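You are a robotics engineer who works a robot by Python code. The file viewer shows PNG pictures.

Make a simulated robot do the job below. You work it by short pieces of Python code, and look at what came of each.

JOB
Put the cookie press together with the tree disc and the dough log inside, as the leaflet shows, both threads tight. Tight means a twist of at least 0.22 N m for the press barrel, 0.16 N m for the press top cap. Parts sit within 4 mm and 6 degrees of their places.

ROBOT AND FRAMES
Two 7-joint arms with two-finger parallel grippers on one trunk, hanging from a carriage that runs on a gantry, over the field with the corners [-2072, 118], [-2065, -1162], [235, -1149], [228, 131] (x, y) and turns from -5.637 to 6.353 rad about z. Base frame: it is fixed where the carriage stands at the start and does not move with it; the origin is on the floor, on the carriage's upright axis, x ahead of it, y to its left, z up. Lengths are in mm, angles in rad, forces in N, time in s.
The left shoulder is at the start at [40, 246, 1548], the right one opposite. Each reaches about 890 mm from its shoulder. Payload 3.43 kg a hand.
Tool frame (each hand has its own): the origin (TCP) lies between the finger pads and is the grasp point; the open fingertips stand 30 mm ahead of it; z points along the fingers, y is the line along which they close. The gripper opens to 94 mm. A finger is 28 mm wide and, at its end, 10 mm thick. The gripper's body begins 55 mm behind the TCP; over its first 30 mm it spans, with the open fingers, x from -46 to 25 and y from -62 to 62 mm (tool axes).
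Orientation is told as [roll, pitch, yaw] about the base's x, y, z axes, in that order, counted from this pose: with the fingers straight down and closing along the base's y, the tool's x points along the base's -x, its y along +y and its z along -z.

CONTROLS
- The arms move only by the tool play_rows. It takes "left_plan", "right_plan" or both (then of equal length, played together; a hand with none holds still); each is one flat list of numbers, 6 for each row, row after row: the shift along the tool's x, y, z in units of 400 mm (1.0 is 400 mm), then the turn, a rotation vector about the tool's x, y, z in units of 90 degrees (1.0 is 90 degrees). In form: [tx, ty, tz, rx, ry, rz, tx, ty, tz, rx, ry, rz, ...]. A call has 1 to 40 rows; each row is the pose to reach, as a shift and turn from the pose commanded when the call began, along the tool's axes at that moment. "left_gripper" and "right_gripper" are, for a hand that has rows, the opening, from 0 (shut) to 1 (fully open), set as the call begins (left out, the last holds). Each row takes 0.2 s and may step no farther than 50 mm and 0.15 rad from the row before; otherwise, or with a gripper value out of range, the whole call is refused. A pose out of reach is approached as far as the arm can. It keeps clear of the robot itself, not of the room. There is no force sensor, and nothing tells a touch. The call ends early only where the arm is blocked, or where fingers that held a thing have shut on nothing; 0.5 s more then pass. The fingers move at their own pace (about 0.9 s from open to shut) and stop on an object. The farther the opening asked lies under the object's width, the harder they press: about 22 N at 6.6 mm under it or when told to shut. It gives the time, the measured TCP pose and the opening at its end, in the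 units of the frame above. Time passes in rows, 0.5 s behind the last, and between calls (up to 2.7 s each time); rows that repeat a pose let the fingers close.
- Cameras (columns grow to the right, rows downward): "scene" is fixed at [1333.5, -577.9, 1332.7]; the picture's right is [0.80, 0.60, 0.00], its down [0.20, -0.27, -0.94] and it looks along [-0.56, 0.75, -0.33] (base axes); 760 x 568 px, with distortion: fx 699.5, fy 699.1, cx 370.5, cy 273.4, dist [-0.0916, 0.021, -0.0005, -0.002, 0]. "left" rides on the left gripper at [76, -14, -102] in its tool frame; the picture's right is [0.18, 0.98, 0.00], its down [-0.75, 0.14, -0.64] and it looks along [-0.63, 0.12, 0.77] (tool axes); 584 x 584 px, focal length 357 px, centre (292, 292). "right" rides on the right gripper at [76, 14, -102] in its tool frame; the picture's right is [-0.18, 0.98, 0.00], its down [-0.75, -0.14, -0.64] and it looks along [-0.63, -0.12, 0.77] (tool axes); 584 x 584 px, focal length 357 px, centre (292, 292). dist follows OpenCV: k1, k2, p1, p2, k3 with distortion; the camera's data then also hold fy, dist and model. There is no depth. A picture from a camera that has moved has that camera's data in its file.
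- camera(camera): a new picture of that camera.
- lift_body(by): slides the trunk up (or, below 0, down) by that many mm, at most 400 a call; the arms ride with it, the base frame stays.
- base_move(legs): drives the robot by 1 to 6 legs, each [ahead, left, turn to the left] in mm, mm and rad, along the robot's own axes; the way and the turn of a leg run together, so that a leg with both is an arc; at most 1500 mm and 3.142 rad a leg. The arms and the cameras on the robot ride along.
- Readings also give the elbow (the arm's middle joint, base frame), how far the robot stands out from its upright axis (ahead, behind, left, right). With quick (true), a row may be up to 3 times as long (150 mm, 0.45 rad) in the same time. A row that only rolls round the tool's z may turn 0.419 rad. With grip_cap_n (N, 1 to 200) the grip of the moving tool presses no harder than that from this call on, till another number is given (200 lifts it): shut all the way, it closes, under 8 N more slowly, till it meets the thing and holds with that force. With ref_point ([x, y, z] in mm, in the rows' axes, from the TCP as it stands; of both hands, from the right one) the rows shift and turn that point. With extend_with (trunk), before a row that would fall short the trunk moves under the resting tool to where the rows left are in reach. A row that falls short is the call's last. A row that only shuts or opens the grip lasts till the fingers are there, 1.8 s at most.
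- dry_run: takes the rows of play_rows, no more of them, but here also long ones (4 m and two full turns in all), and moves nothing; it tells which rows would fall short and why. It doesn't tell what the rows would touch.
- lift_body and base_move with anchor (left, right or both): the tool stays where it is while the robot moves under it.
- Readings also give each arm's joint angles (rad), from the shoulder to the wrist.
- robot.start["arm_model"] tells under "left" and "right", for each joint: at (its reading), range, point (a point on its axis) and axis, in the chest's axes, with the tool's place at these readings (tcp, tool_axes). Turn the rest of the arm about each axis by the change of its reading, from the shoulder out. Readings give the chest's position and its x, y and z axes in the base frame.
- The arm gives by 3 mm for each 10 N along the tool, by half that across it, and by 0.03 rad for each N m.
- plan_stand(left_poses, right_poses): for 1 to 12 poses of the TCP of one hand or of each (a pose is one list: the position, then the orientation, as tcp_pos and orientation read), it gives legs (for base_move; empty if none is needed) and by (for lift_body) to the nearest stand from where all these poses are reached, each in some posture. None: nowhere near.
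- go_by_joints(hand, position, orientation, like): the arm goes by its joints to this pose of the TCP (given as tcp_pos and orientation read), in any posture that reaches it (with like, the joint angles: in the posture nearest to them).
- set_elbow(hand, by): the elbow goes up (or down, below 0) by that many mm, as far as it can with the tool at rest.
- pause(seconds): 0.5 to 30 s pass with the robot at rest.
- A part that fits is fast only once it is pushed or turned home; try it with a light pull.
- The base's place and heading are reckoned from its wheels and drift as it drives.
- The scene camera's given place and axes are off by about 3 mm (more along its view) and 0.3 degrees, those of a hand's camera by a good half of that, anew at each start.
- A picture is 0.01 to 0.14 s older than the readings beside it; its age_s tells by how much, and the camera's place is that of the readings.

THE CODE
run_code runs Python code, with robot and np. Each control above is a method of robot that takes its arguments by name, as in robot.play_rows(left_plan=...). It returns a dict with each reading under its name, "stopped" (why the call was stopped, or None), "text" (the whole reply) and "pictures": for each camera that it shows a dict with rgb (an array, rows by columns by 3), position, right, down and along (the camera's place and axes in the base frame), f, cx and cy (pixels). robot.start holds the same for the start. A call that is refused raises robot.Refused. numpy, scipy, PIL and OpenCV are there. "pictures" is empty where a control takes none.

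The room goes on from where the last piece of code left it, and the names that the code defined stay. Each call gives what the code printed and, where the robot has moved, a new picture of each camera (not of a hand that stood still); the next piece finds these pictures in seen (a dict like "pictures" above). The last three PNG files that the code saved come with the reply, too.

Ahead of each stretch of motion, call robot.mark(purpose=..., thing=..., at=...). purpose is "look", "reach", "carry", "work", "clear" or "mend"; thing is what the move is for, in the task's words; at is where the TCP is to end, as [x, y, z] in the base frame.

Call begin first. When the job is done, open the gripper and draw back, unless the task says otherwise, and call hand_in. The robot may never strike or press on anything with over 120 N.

Request:
begin()

```text
The code runs in /workdir/runs/start0.
clock: 0.0
left_tcp_pos: [259.9, 186.6, 1081.0]
left_orientation: [0.0, -0.001, -0.001]
left_grip_width: 93.8
left_joint angles: [-0.469, 0.152, -0.262, 2.25, 0.068, -1.759, 0.234]
left_elbow: [-85.8, 290.1, 1234.6]
right_tcp_pos: [623.2, -149.5, 1162.7]
right_orientation: [0.001, 0.001, 0.001]
right_grip_width: 93.9
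right_joint angles: [0.656, -0.099, -0.133, 1.14, 0.009, -1.801, 0.157]
right_elbow: [272.5, -208.3, 1299.1]
trunk travel left (down, up): [-781.0, 0.0]
robot x, y, heading: [5.6, -1.7, 0.003]
stands out: [670.0, 157.0, 352.0, 309.0]
chest position: [0.3, 1.1, 1547.5]
chest axes: [[1.0, 0.0, 0.0], [0.0, 1.0, 0.0], [0.0, 0.0, 1.0]]
at 0 s; pictures: scene, right, left
```

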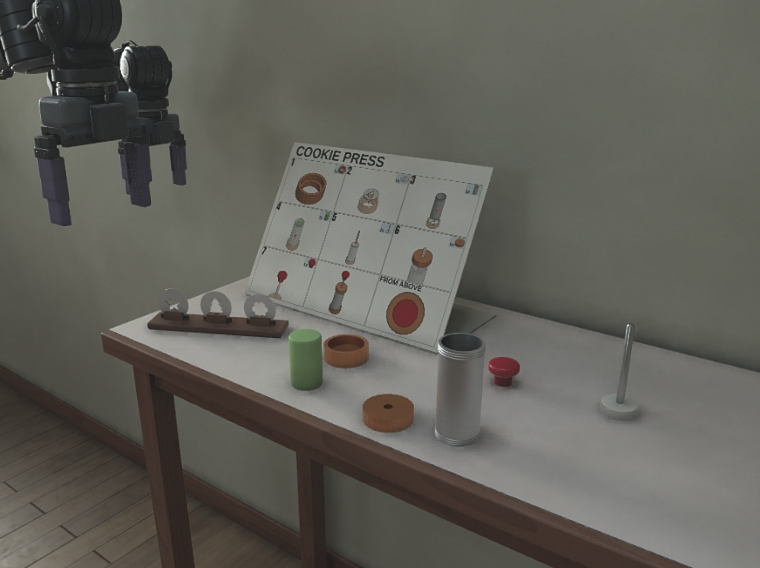

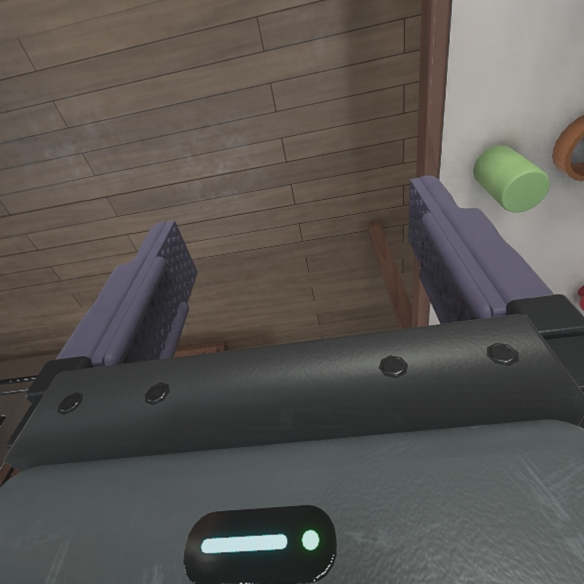

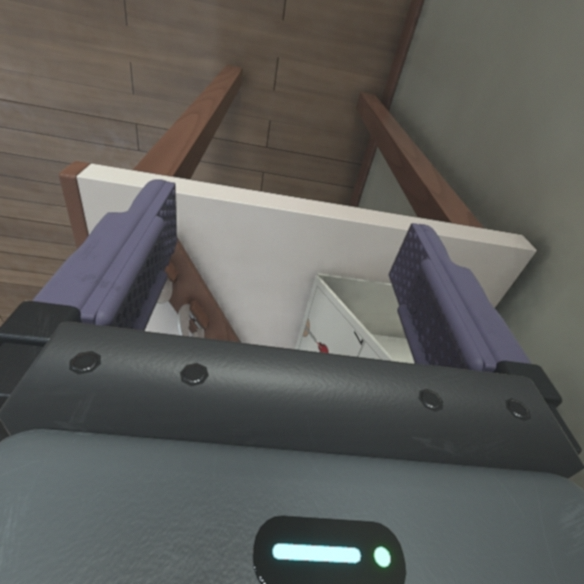

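```python
from PIL import Image
import cv2, json
s=robot.start
print(s.keys())
for k,v in s.items():
    if k not in('pictures',): print(k, v)
for k,p in s['pictures'].items():
    print(k,{a:b for a,b in p.items() if a!='rgb'})
im=s['pictures']['scene']['rgb']
def crop(im,box,sc,name):
    x0,y0,x1,y1=box
    c=cv2.resize(im[y0:y1,x0:x1],None,fx=sc,fy=sc,interpolation=cv2.INTER_CUBIC)
    Image.fromarray(c).save(name)
crop(im,(235,130,505,360),5,'a.png')
crop(im,(130,270,400,450),5,'b.png')
crop(im,(400,300,670,460),5,'c.png')
```

```text
dict_keys(['stopped', 'text', 'clock', 'left_tcp_pos', 'left_orientation', 'left_grip_width', 'left_joint angles', 'left_elbow', 'right_tcp_pos', 'right_orientation', 'right_grip_width', 'right_joint angles', 'right_elbow', 'trunk travel left (down, up)', 'robot x, y, heading', 'stands out', 'chest position', 'chest axes', 'pictures', 'arm_model'])
stopped None
text clock: 0.0
left_tcp_pos: [259.9, 186.6, 1081.0]
left_orientation: [0.0, -0.001, -0.001]
left_grip_width: 93.8
left_joint angles: [-0.469, 0.152, -0.262, 2.25, 0.068, -1.759, 0.234]
left_elbow: [-85.8, 290.1, 1234.6]
right_tcp_pos: [623.2, -149.5, 1162.7]
right_orientation: [0.001, 0.001, 0.001]
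right_grip_width: 93.9
right_joint angles: [0.656, -0.099, -0.133, 1.14, 0.009, -1.801, 0.157]
right_elbow: [272.5, -208.3, 1299.1]
trunk travel left (down, up): [-781.0, 0.0]
robot x, y, heading: [5.6, -1.7, 0.003]
stands out: [670.0, 157.0, 352.0, 309.0]
chest position: [0.3, 1.1, 1547.5]
chest axes: [[1.0, 0.0, 0.0], [0.0, 1.0, 0.0], [0.0, 0.0, 1.0]]
clock 0.0
left_tcp_pos [259.9, 186.6, 1081.0]
left_orientation [0.0, -0.001, -0.001]
left_grip_width 93.8
left_joint angles [-0.469, 0.152, -0.262, 2.25, 0.068, -1.759, 0.234]
left_elbow [-85.8, 290.1, 1234.6]
right_tcp_pos [623.2, -149.5, 1162.7]
right_orientation [0.001, 0.001, 0.001]
right_grip_width 93.9
right_joint angles [0.656, -0.099, -0.133, 1.14, 0.009, -1.801, 0.157]
right_elbow [272.5, -208.3, 1299.1]
trunk travel left (down, up) [-781.0, 0.0]
robot x, y, heading [5.6, -1.7, 0.003]
stands out [670.0, 157.0, 352.0, 309.0]
chest position [0.3, 1.1, 1547.5]
chest axes [[1.0, 0.0, 0.0], [0.0, 1.0, 0.0], [0.0, 0.0, 1.0]]
arm_model {'left': {'at': [-0.46897, 0.15115, -0.26197, 2.24903, 0.06807, -1.75859, 0.2344], 'range': [[-1.15192, 2.96706], [-0.40143, 2.56563], [-2.56563, 2.56563], [0.03491, 2.51327], [-1.46608, 1.46608], [-2.00713, 2.00713], [-3.00197, 3.00197]], 'point': [[40.0, 173.2, 0.0], [40.0, 246.2, 0.0], [-5.4, 261.5, -89.6], [-85.0, 289.2, -313.5], [186.0, 204.7, -291.5], [260.7, 186.8, -276.9], [260.7, 186.8, -331.9]], 'axis': [[0.0, -1.0, 0.0], [0.892, 0.0, -0.452], [0.4469, -0.1506, 0.8818], [-0.2968, -0.9549, -0.0127], [-0.1815, 0.0433, 0.9824], [-0.2322, -0.9727, 0.0], [0.0, 0.0, 1.0]], 'slides': [False, False, False, False, False, False, False], 'tcp': [260.7, 186.8, -466.9], 'tool_axes': [[-1.0, 0.0, 0.0], [0.0, 1.0, 0.0], [0.0, 0.0, -1.0]]}, 'right': {'at': [0.65555, -0.10001, -0.13195, 1.13953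, 0.00803, -1.80153, 0.1576], 'range': [[-1.15192, 2.96706], [-0.40143, 2.56563], [-2.56563, 2.56563], [0.03491, 2.51327], [-1.46608, 1.46608], [-2.00713, 2.00713], [-3.00197, 3.00197]], 'point': [[40.0, -173.2, 0.0], [40.0, -246.2, 0.0], [101.7, -236.0, -80.1], [269.8, -208.3, -248.0], [548.6, -161.7, -213.7], [623.8, -149.8, -195.9], [623.8, -149.8, -250.9]], 'axis': [[0.0, -1.0, 0.0], [-0.7927, 0.0, -0.6096], [0.6066, 0.0998, -0.7888], [0.1646, -0.9864, 0.0018], [0.2258, 0.0359, -0.9735], [0.1569, -0.9876, 0.0], [0.0, 0.0, -1.0]], 'slides': [False, False, False, False, False, False, False], 'tcp': [623.8, -149.8, -385.9], 'tool_axes': [[-1.0, 0.0001, 0.0], [0.0001, 1.0, 0.0], [0.0, 0.0, -1.0]]}}
scene {'position': array([1333.5, -577.9, 1332.7]), 'right': array([0.8011, 0.5985, 0.    ]), 'down': array([ 0.2004, -0.2682, -0.9423]), 'along': array([-0.564 ,  0.7549, -0.3348]), 'f': 699.5, 'cx': 370.5, 'cy': 273.4, 'fy': 699.1, 'dist': array([-0.0916,  0.021 , -0.0005, -0.002 ,  0.    ]), 'model': 'radial', 'age_s': 0.019}
right {'position': array([ 547. , -134.6, 1265.8]), 'right': array([ 1.851e-01,  9.827e-01, -1.000e-04]), 'down': array([ 0.7525, -0.1416,  0.6432]), 'along': array([ 0.632 , -0.1192, -0.7657]), 'f': 356.8, 'cx': 292.0, 'cy': 292.0, 'age_s': 0.042}
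left {'position': array([ 184.4,  173. , 1185.3]), 'right': array([-0.185 ,  0.9827, -0.0023]), 'down': array([0.7537, 0.1433, 0.6414]), 'along': array([ 0.6306,  0.1169, -0.7672]), 'f': 356.8, 'cx': 292.0, 'cy': 292.0, 'age_s': 0.032}
at 0 s; pictures: a.png, b.png, c.png
```

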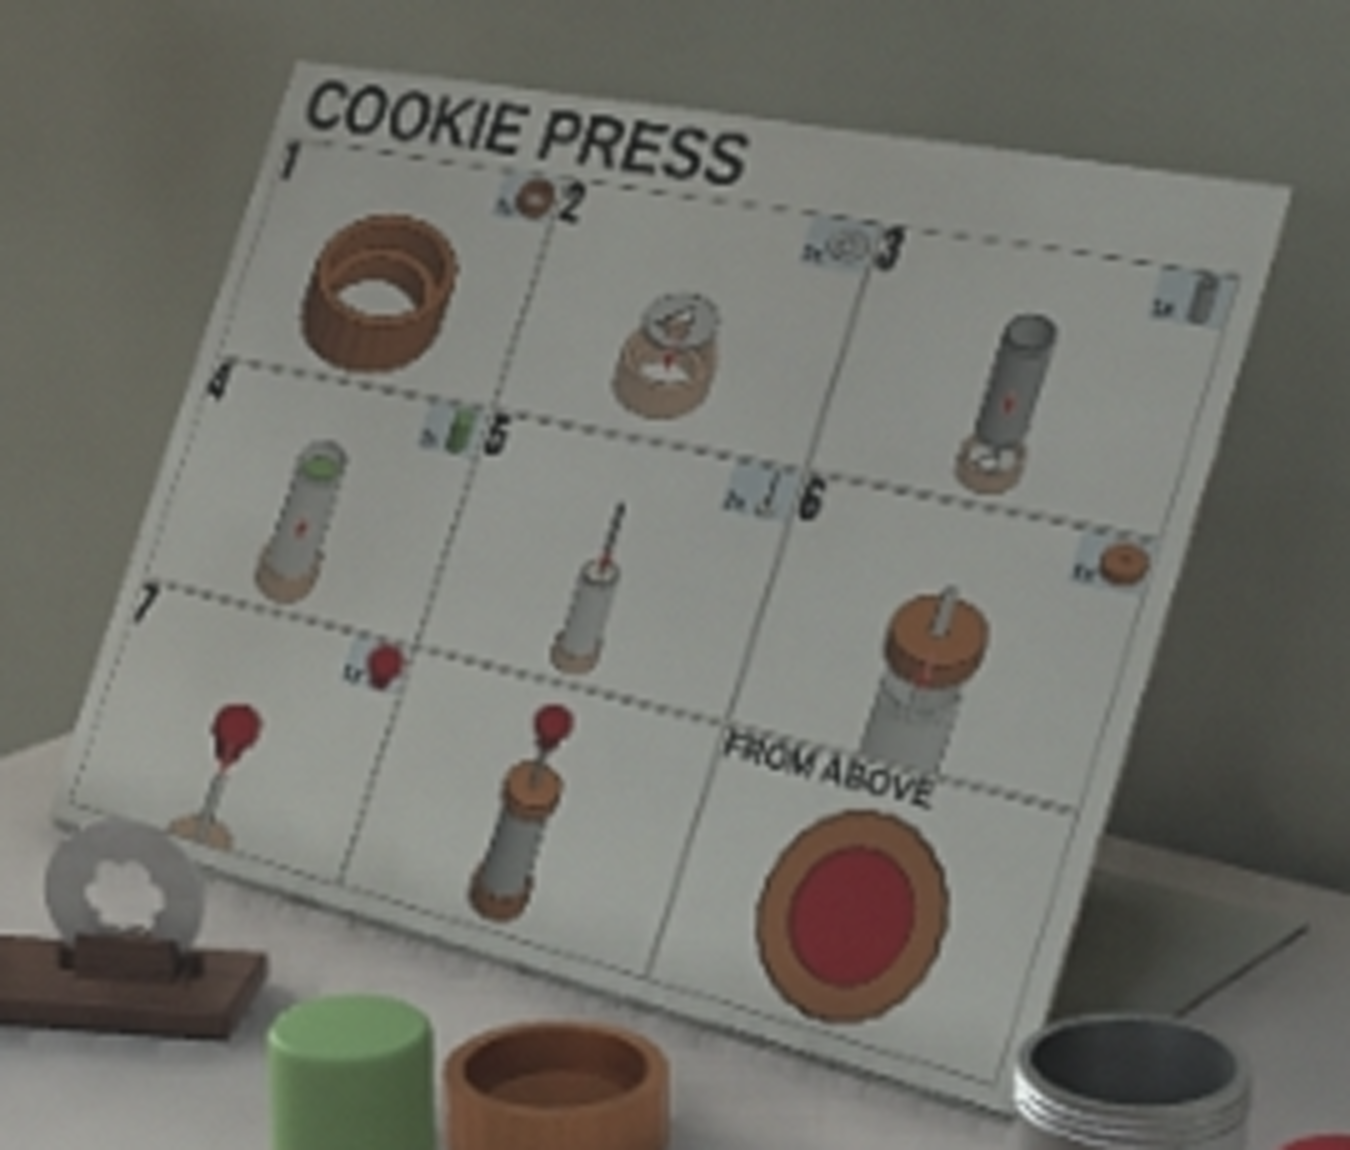

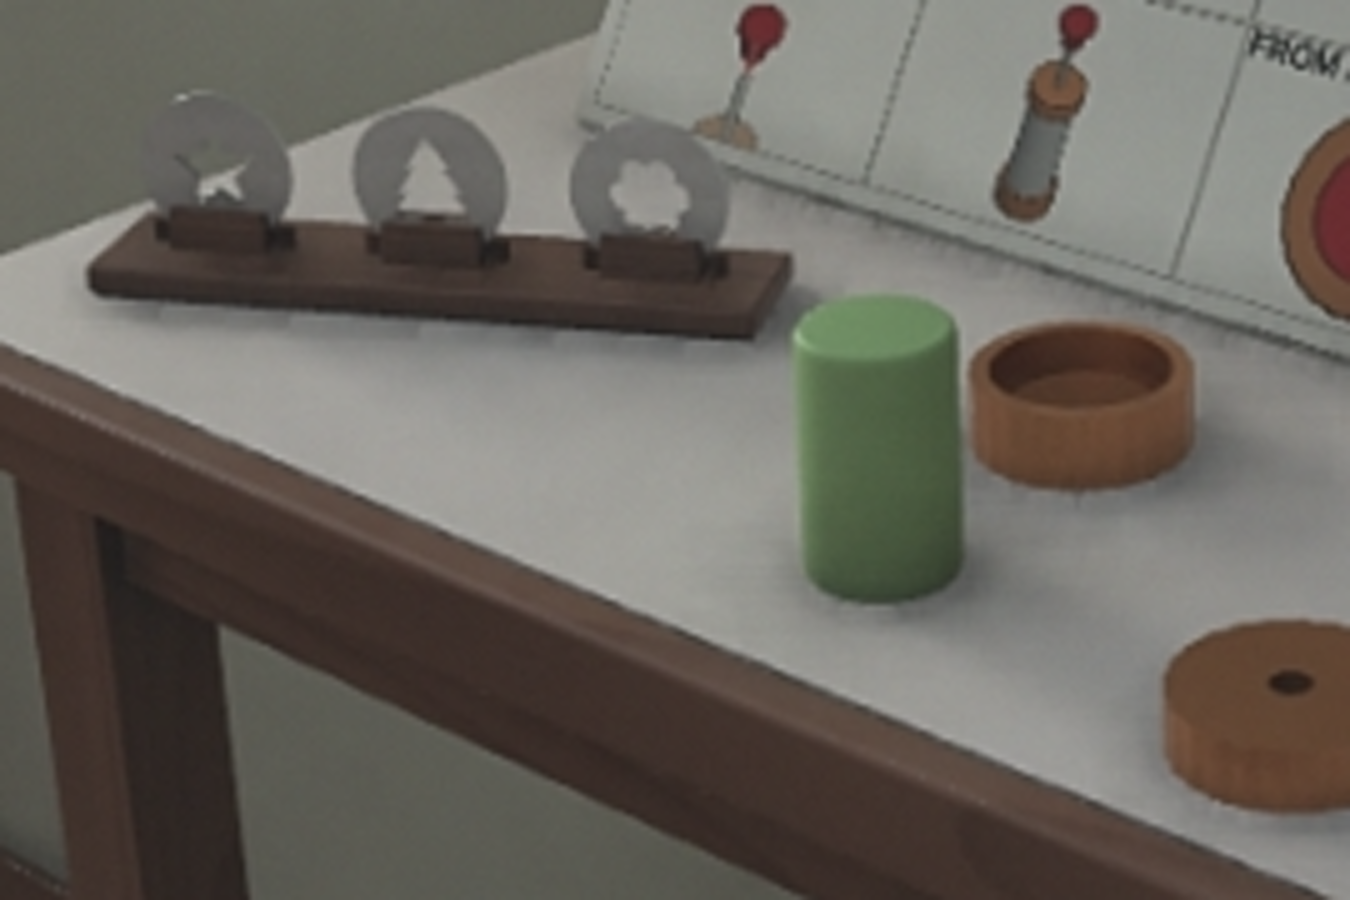

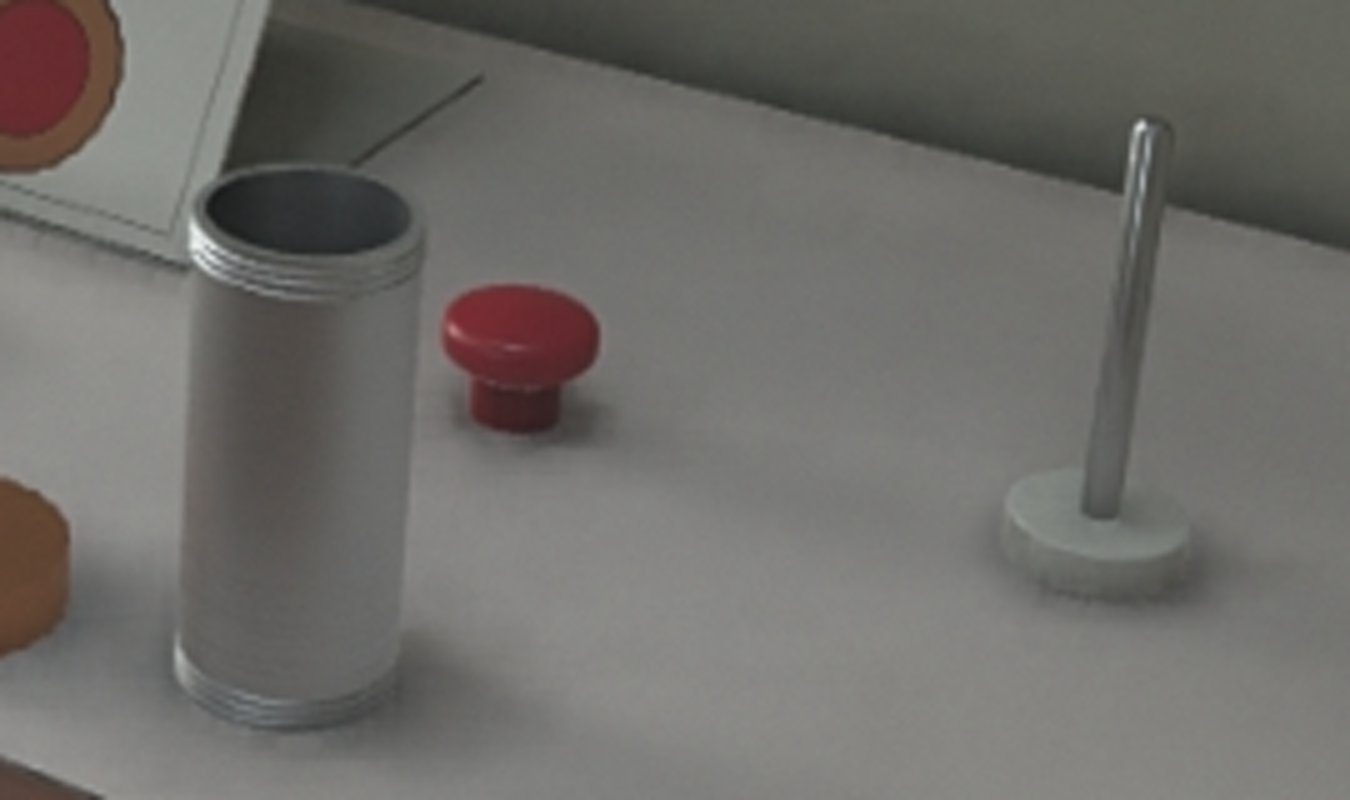

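```python
from scipy.spatial.transform import Rotation as R
from scipy.optimize import least_squares
def ray(p,u,v):
    if 'dist' in p and p.get('dist') is not None:
        K=np.array([[p['f'],0,p['cx']],[0,p['fy'],p['cy']],[0,0,1]])
        x,y=cv2.undistortPoints(np.array([[[u,v]]],float),K,np.array(p['dist']))[0,0]
    else:
        x=(u-p['cx'])/p['f'];y=(v-p['cy'])/p['f']
    d=x*np.array(p['right'])+y*np.array(p['down'])+np.array(p['along'])
    return np.array(p['position'],float),d/np.linalg.norm(d)
def proj(p,P):
    P=np.atleast_2d(np.array(P,float))-p['position']
    X=np.c_[P@p['right'],P@p['down'],P@p['along']]
    if 'dist' in p and p.get('dist') is not None:
        K=np.array([[p['f'],0,p['cx']],[0,p['fy'],p['cy']],[0,0,1]])
        return cv2.projectPoints(X,np.zeros(3),np.zeros(3),K,np.array(p['dist']))[0][:,0]
    return np.c_[p['cx']+p['f']*X[:,0]/X[:,2],p['cy']+p['f']*X[:,1]/X[:,2]]
def onz(p,u,v,z):
    o,d=ray(p,u,v);return o+d*(z-o[2])/d[2]
def tri(*obs):
    A=np.zeros((3,3));b=np.zeros(3);rs=[ray(*o) for o in obs]
    for o,d in rs:
        M=np.eye(3)-np.outer(d,d);A+=M;b+=M@o
    P=np.linalg.solve(A,b)
    return P,[np.linalg.norm(np.cross(P-o,d)) for o,d in rs]
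S0=s['pictures']['scene'];R0=s['pictures']['right'];L0=s['pictures']['left']
np.set_printoptions(precision=2,suppress=True)
print('dough top',tri((S0,130+876/5-.4,270+327/5-.4),(R0,526,192)))
crop(R0['rgb'],(440,90,584,330),5,'a.png')
crop(L0['rgb'],(40,140,400,380),4,'b.png')
crop(S0['rgb'],(80,260,300,400),6,'c.png')
```

```text
dough top (array([739.11,  65.96, 932.53]), [np.float64(1.4228075912633351), np.float64(1.422807591263412)])
at 0 s; pictures: a.png, b.png, c.png
```

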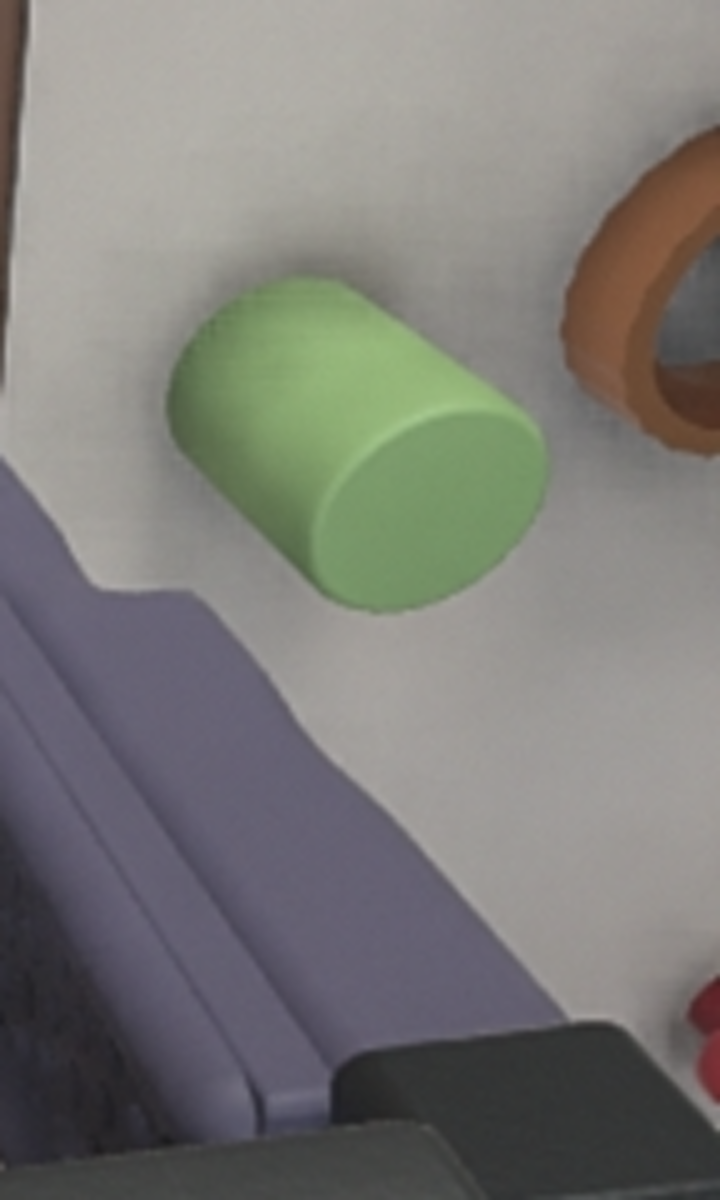

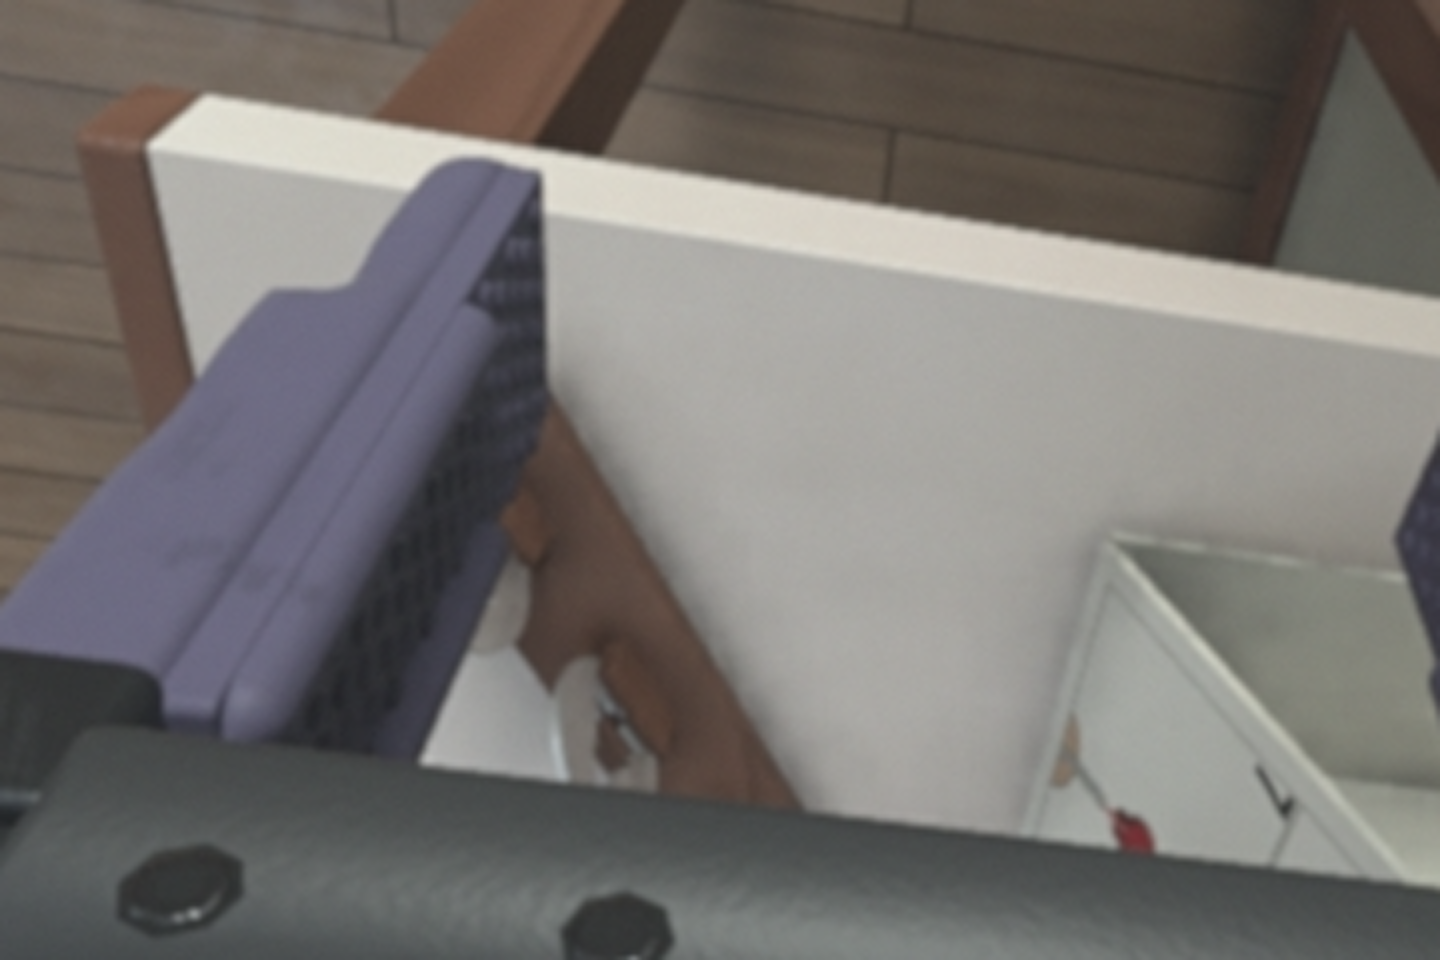

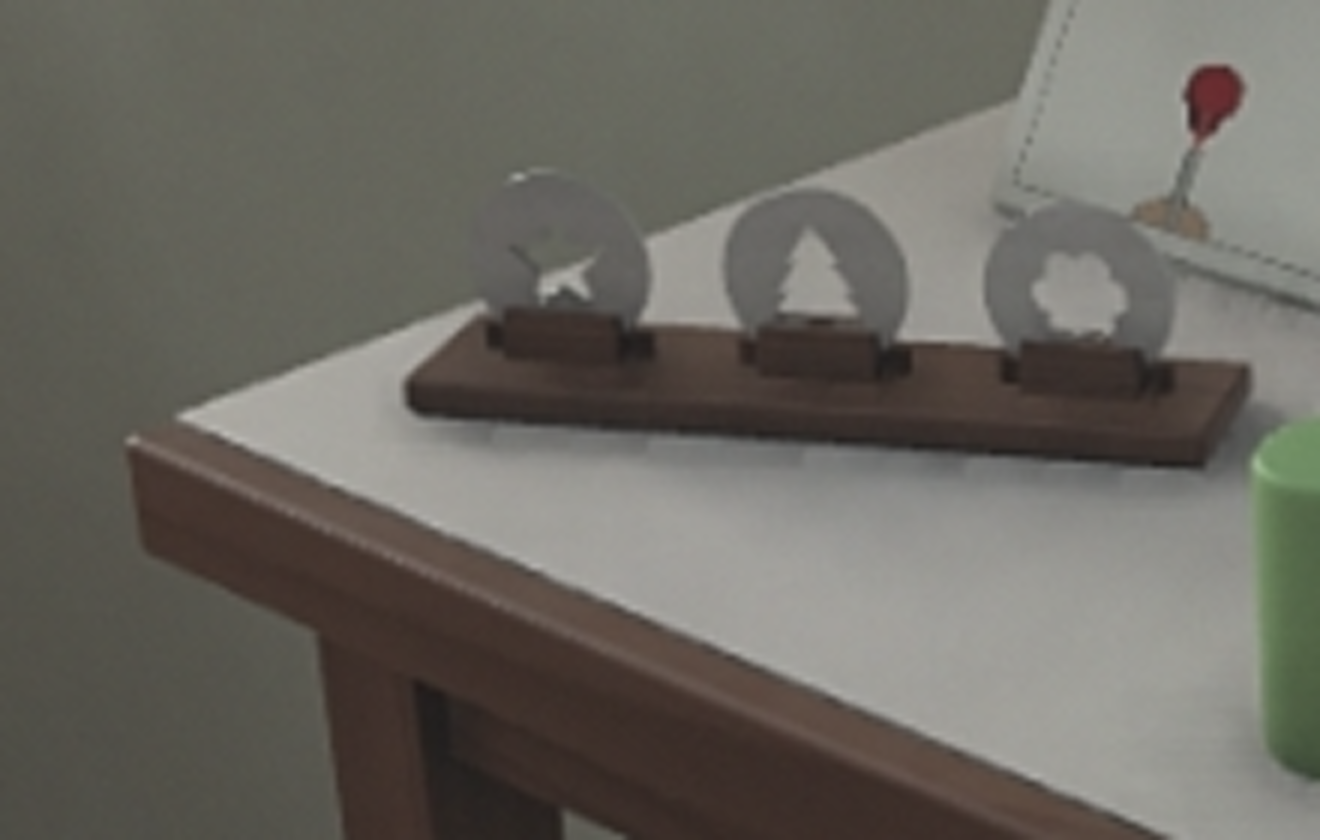

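```python
def px(box,sc,x,y): return (box[0]+(x+.5)/sc-.5, box[1]+(y+.5)/sc-.5)
print('corner',tri((S0,*px((80,260),6,176,417)),(L0,*px((40,140),4,147,148))))
print('leaflet',tri((S0,*px((80,260),6,998,208)),(L0,*px((40,140),4,1110,535))))
for z in (860,865,870):
    print(z)
    for n,(u,v) in dict(doughfront=px((130,270),5,882,602),ringfront=px((130,270),5,1085,487),barrelfront=px((400,300),5,285,729),knob=px((400,300),5,515,432),plunger=px((400,300),5,1095,597),cap=(388,431),
       rack1=px((80,260),6,412,414),rack2=px((80,260),6,1205,467),leafR=px((400,300),5,185,268),wall=px((400,300),5,1340,250),wall2=px((400,300),5,350,2),edge=(600,527)).items():
        print('  ',n,onz(S0,u,v,z))
```

```text
corner (array([352.63,   2.03, 860.72]), [np.float64(3.9774258667411186), np.float64(3.9774258667410045)])
leaflet (array([422.58, 249.13, 859.93]), [np.float64(4.121404173812674), np.float64(4.121404173812632)])
860
   doughfront [753.26  50.52 860.  ]
   ringfront [754.9 138.  860. ]
   barrelfront [988.56  56.34 860.  ]
   knob [965.97 222.13 860.  ]
   plunger [1128.2   230.55  860.  ]
   cap [903.87  33.52 860.  ]
   rack1 [405.59  47.03 860.  ]
   rack2 [605.33 154.95 860.  ]
   leafR [836.77 256.06 860.  ]
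   wall [1124.47  480.68  860.  ]
   wall2 [769.29 479.94 860.  ]
   edge [1181.68   13.29  860.  ]
865
   doughfront [759.4   43.88 865.  ]
   ringfront [761.02 130.42 865.  ]
   barrelfront [992.21  49.63 865.  ]
   knob [969.86 213.67 865.  ]
   plunger [1130.37  222.    865.  ]
   cap [908.42  27.05 865.  ]
   rack1 [415.4   40.42 865.  ]
   rack2 [613.03 147.2  865.  ]
   leafR [842.03 247.24 865.  ]
   wall [1126.68  469.48  865.  ]
   wall2 [775.26 468.75 865.  ]
   edge [1183.28    7.03  865.  ]
870
   doughfront [765.54  37.23 870.  ]
   ringfront [767.14 122.85 870.  ]
   barrelfront [995.86  42.92 870.  ]
   knob [973.75 205.21 870.  ]
   plunger [1132.54  213.45  870.  ]
   cap [912.96  20.59 870.  ]
   rack1 [425.22  33.81 870.  ]
   rack2 [620.73 139.45 870.  ]
   leafR [847.28 238.42 870.  ]
   wall [1128.89  458.29  870.  ]
   wall2 [781.23 457.56 870.  ]
   edge [1184.89    0.78  870.  ]
at 0 s; pictures: none, as the robot has not moved
```

```python
ims=[robot.camera(camera='scene')['pictures']['scene']['rgb'].astype(float) for i in range(4)]
SA=dict(S0);SA['rgb']=np.clip(np.mean(ims,0)*1.35,0,255).astype(np.uint8)
def circ(c,r,n=72,axis=(0,0,1)):
    a=np.array(axis,float);a/=np.linalg.norm(a)
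    e1=np.cross(a,[0,1,0] if abs(a[1])<.9 else [1,0,0]);e1/=np.linalg.norm(e1);e2=np.cross(a,e1)
    t=np.linspace(0,2*np.pi,n)
    return np.array(c,float)+r*(np.outer(np.cos(t),e1)+np.outer(np.sin(t),e2))
def view(p,box,sc,name=None,curves=(),pts=(),gain=1.0):
    x0,y0,x1,y1=[int(b) for b in box]
    x0=max(x0,0);y0=max(y0,0)
    c=cv2.resize(np.clip(p['rgb'][y0:y1,x0:x1]*float(gain),0,255).astype(np.uint8),None,fx=sc,fy=sc,interpolation=cv2.INTER_CUBIC).copy()
    cols=[(255,255,0),(0,255,255),(255,0,255),(0,255,0),(255,80,80),(80,120,255)]
    for i,C in enumerate(curves):
        q=(proj(p,C)-[x0,y0]+.5)*sc-.5
        for a in q: cv2.circle(c,(int(round(a[0])),int(round(a[1]))),1,cols[i%6],-1)
    for P in pts:
        a=(proj(p,P)[0]-[x0,y0]+.5)*sc-.5
        cv2.drawMarker(c,(int(round(a[0])),int(round(a[1]))),(255,0,0),cv2.MARKER_CROSS,12,1)
    if name: Image.fromarray(c).save(name)
    return c
view(SA,(280,320,420,440),10,'a.png')
view(SA,(420,325,540,450),10,'b.png')
view(SA,(580,315,660,430),10,'c.png')
```

```text
at 0 s; pictures: a.png, b.png, c.png
```

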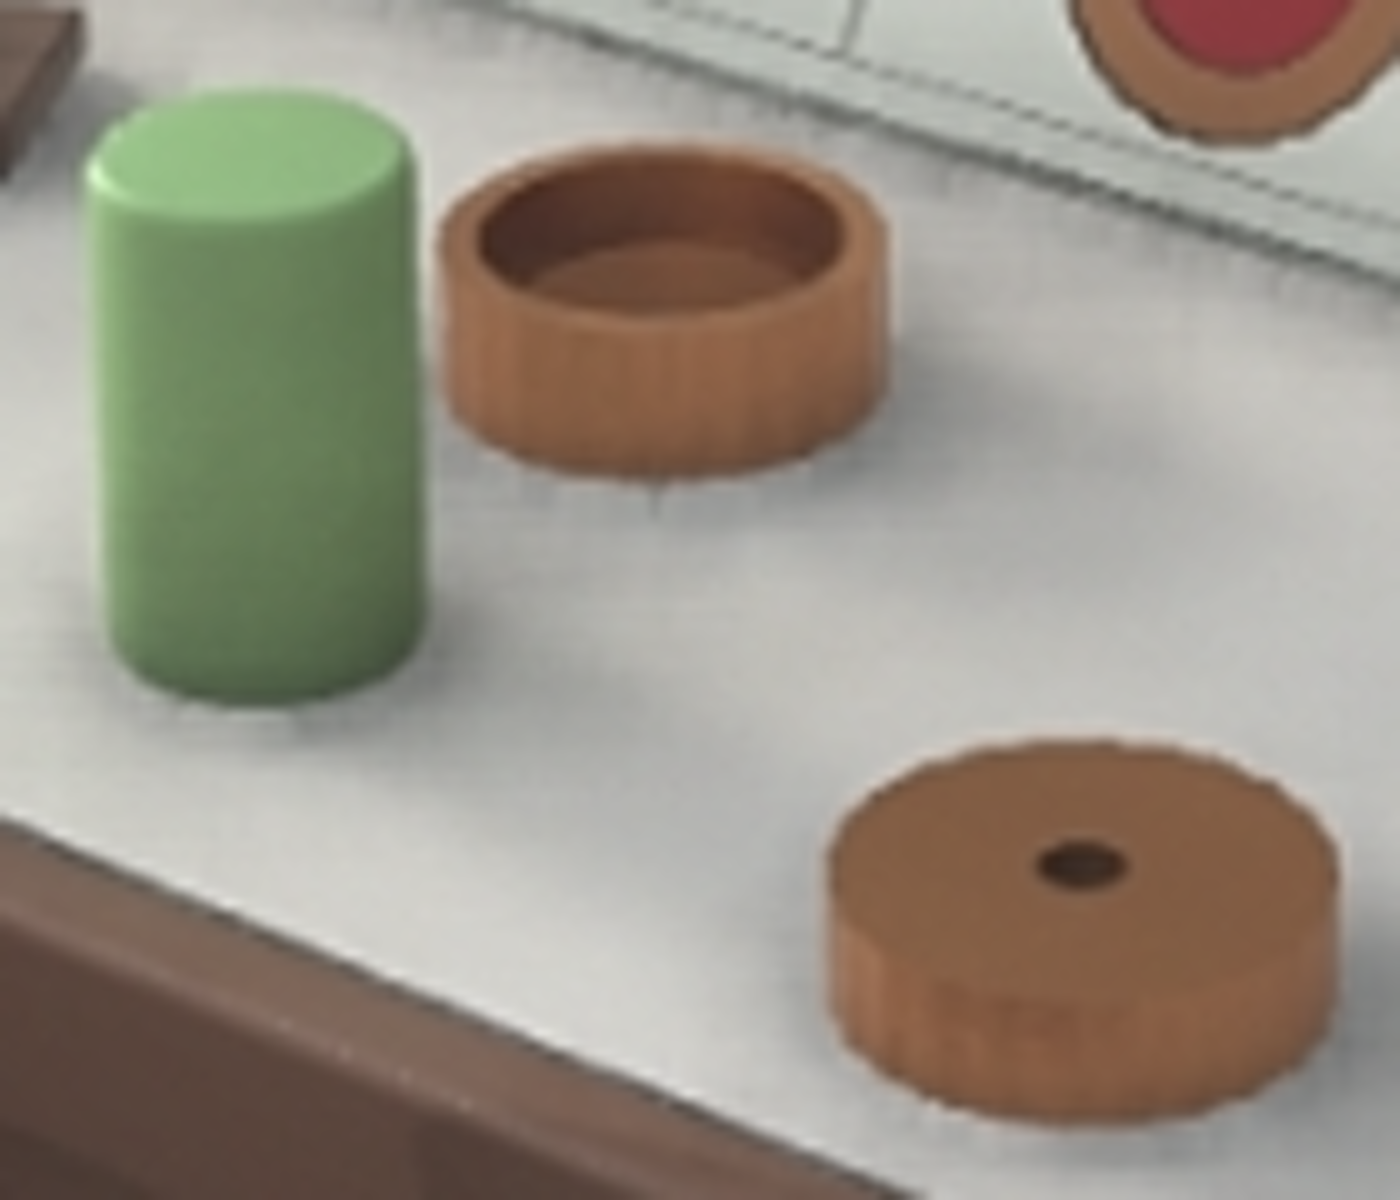

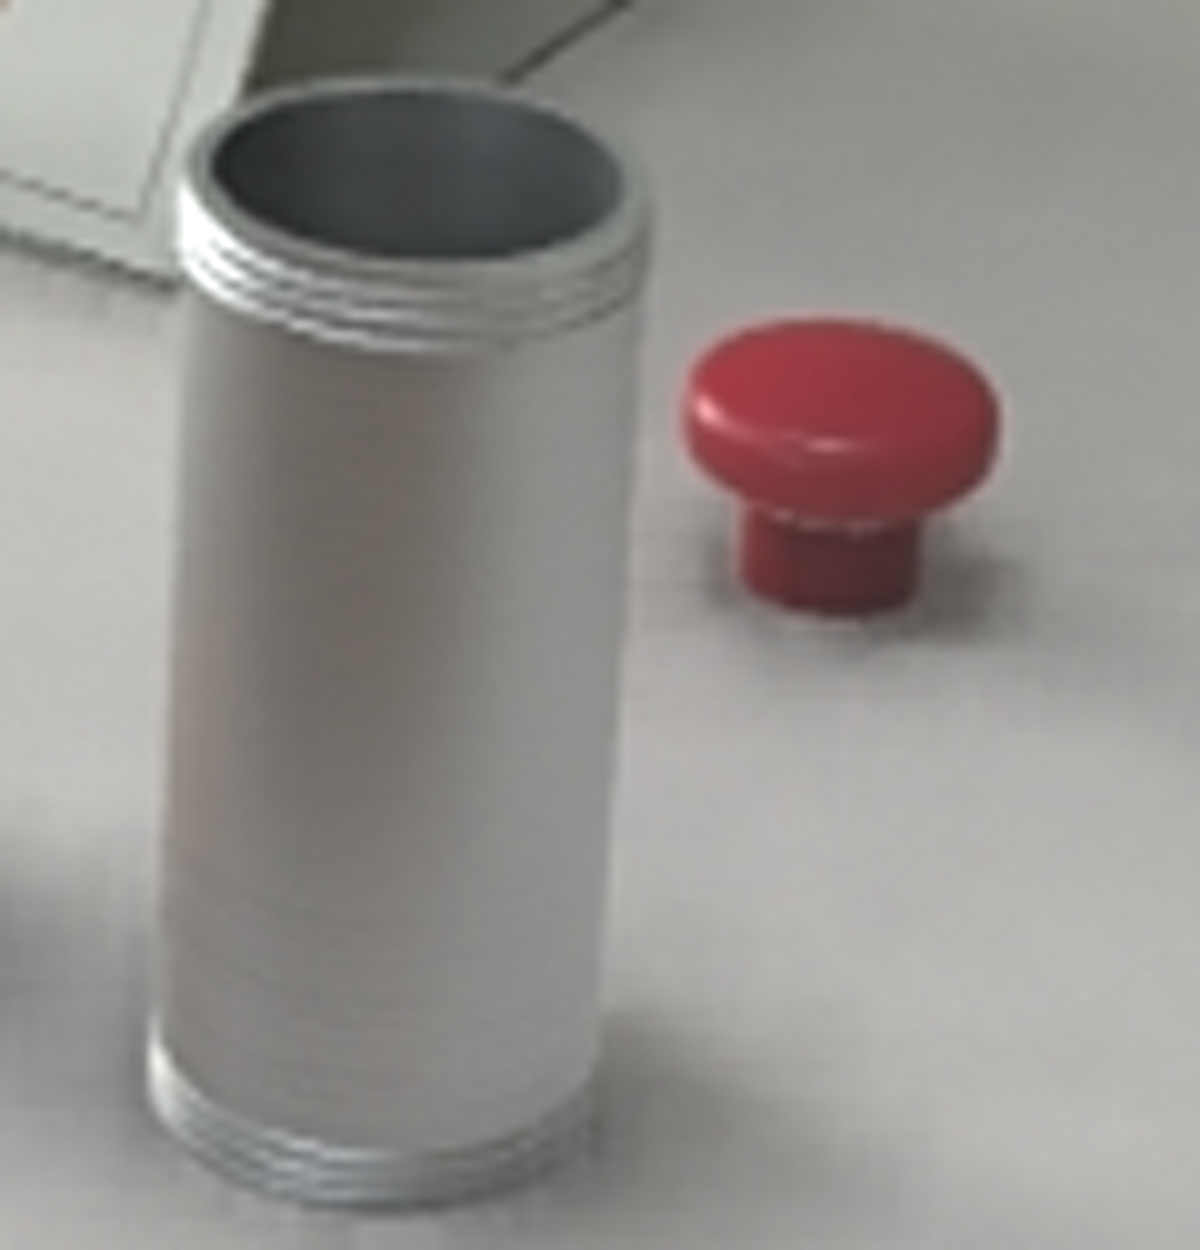

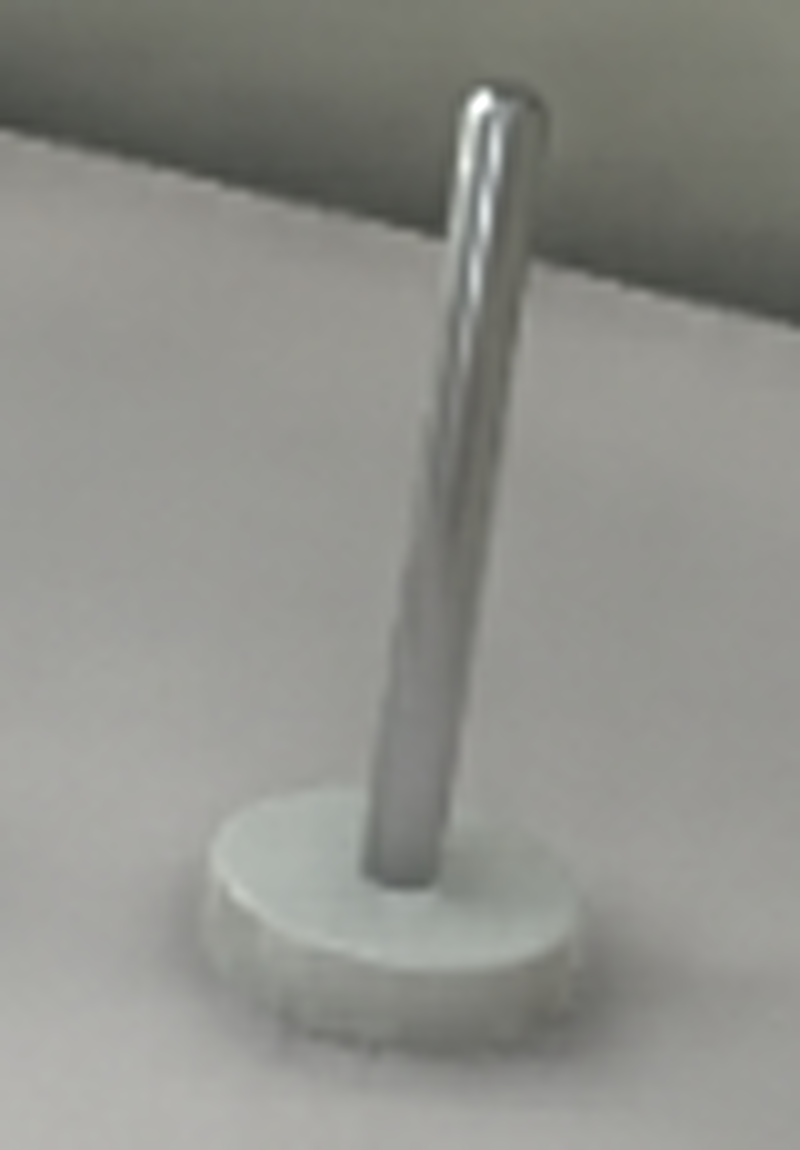

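```python
ZT=860.
def fitcyl(p,box,sc,groups,x0,par):
    # groups: list of (zkey or number, rkey, points); par: dict of starts
    keys=list(par)
    def res(x):
        d=dict(zip(keys,x[2:]));o=[]
        for zk,rk,pts in groups:
            z=ZT+(d[zk] if isinstance(zk,str) else zk)
            r=d[rk] if isinstance(rk,str) else rk
            for a in pts:
                P=onz(p,*px(box,sc,*a),z)
                if r==0: o+=list(P[:2]-x[:2])
                else: o.append(np.hypot(*(P[:2]-x[:2]))-r)
        return o
    f=least_squares(res,list(x0)+[par[k] for k in keys])
    return f.x[:2],dict(zip(keys,np.round(f.x[2:],2))),np.round(np.std(f.fun),2)
b=(280,320)
print('ring',fitcyl(SA,b,10,[('h','ri',[(478,240),(845,235),(660,152),(660,314),(540,175),(790,178),(540,294),(780,292)]),('h','ro',[(440,240),(889,240),(660,139)]),(0,'ro',[(665,481),(520,456),(810,452),(446,385),(888,375)]),('hf','ri',[(660,241),(550,266),(770,262)])],(738,158),dict(h=24,ri=26,ro=32,hf=10)))
print('dough',fitcyl(SA,b,10,[('h','r',[(86,170),(415,155),(255,88),(250,225)]),(0,'r',[(265,709),(160,688),(370,682)])],(738,68),dict(h=70,r=21)))
print('cap',fitcyl(SA,b,10,[('h','r',[(826,875),(1340,870),(1080,738),(1080,1003),(900,778),(1260,775)]),(0,'r',[(1085,1129),(900,1086),(1270,1082)]),('h','rh',[(1035,864),(1129,865),(1082,840),(1082,890)])],(890,60),dict(h=20,r=31,rh=6)))
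b=(420,325)
print('barrel',fitcyl(SA,b,10,[('h','ri',[(211,168),(623,185),(420,88),(420,261),(280,108),(560,118),(280,232),(560,240)]),('h','ro',[(182,168),(650,188),(420,75)]),(0,'ro',[(375,1212),(230,1175),(520,1182)])],(975,80),dict(h=115,ri=23,ro=26)))
print('knob',fitcyl(SA,b,10,[(0,'rs',[(828,617),(742,575),(916,580),(775,606),(885,608)]),('h','r',[(684,418),(1000,428),(840,345),(840,500)]),('ht',0,[(845,378)])],(960,235),dict(h=25,r=20,rs=11,ht=32)))
b=(580,315)
print('plunger',fitcyl(SA,b,10,[(0,'r',[(400,1050),(280,1020),(520,1032)]),('h','r',[(212,860),(582,905),(330,790),(430,968),(280,932),(530,955)]),('h','rr',[(362,868),(440,875),(402,890)]),('ht',0,[(508,92)])],(1123,250),dict(h=10,r=22,rr=5,ht=110)))
view(SA,(140,280,300,345),9,'a.png')
view(SA,(280,160,490,260),7,'b.png')
view(SA,(255,205,470,320),7,'c.png')
```

```text
ring (array([734.31, 162.38]), {'h': np.float64(24.35), 'ri': np.float64(27.66), 'ro': np.float64(33.46), 'hf': np.float64(9.06)}, np.float64(0.61))
dough (array([738.98,  67.23]), {'h': np.float64(73.05), 'r': np.float64(22.46)}, np.float64(0.42))
cap (array([886.3 ,  57.46]), {'h': np.float64(18.0), 'r': np.float64(32.65), 'rh': np.float64(6.09)}, np.float64(0.27))
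barrel (array([974.66,  79.6 ]), {'h': np.float64(124.42), 'ri': np.float64(23.75), 'ro': np.float64(27.33)}, np.float64(0.38))
knob (array([960.49, 232.26]), {'h': np.float64(24.42), 'r': np.float64(22.98), 'rs': np.float64(12.19), 'ht': np.float64(31.08)}, np.float64(0.64))
plunger (array([1120.24,  251.52]), {'h': np.float64(12.36), 'r': np.float64(23.47), 'rr': np.float64(4.69), 'ht': np.float64(124.27)}, np.float64(0.63))
at 0 s; pictures: a.png, b.png, c.png
```

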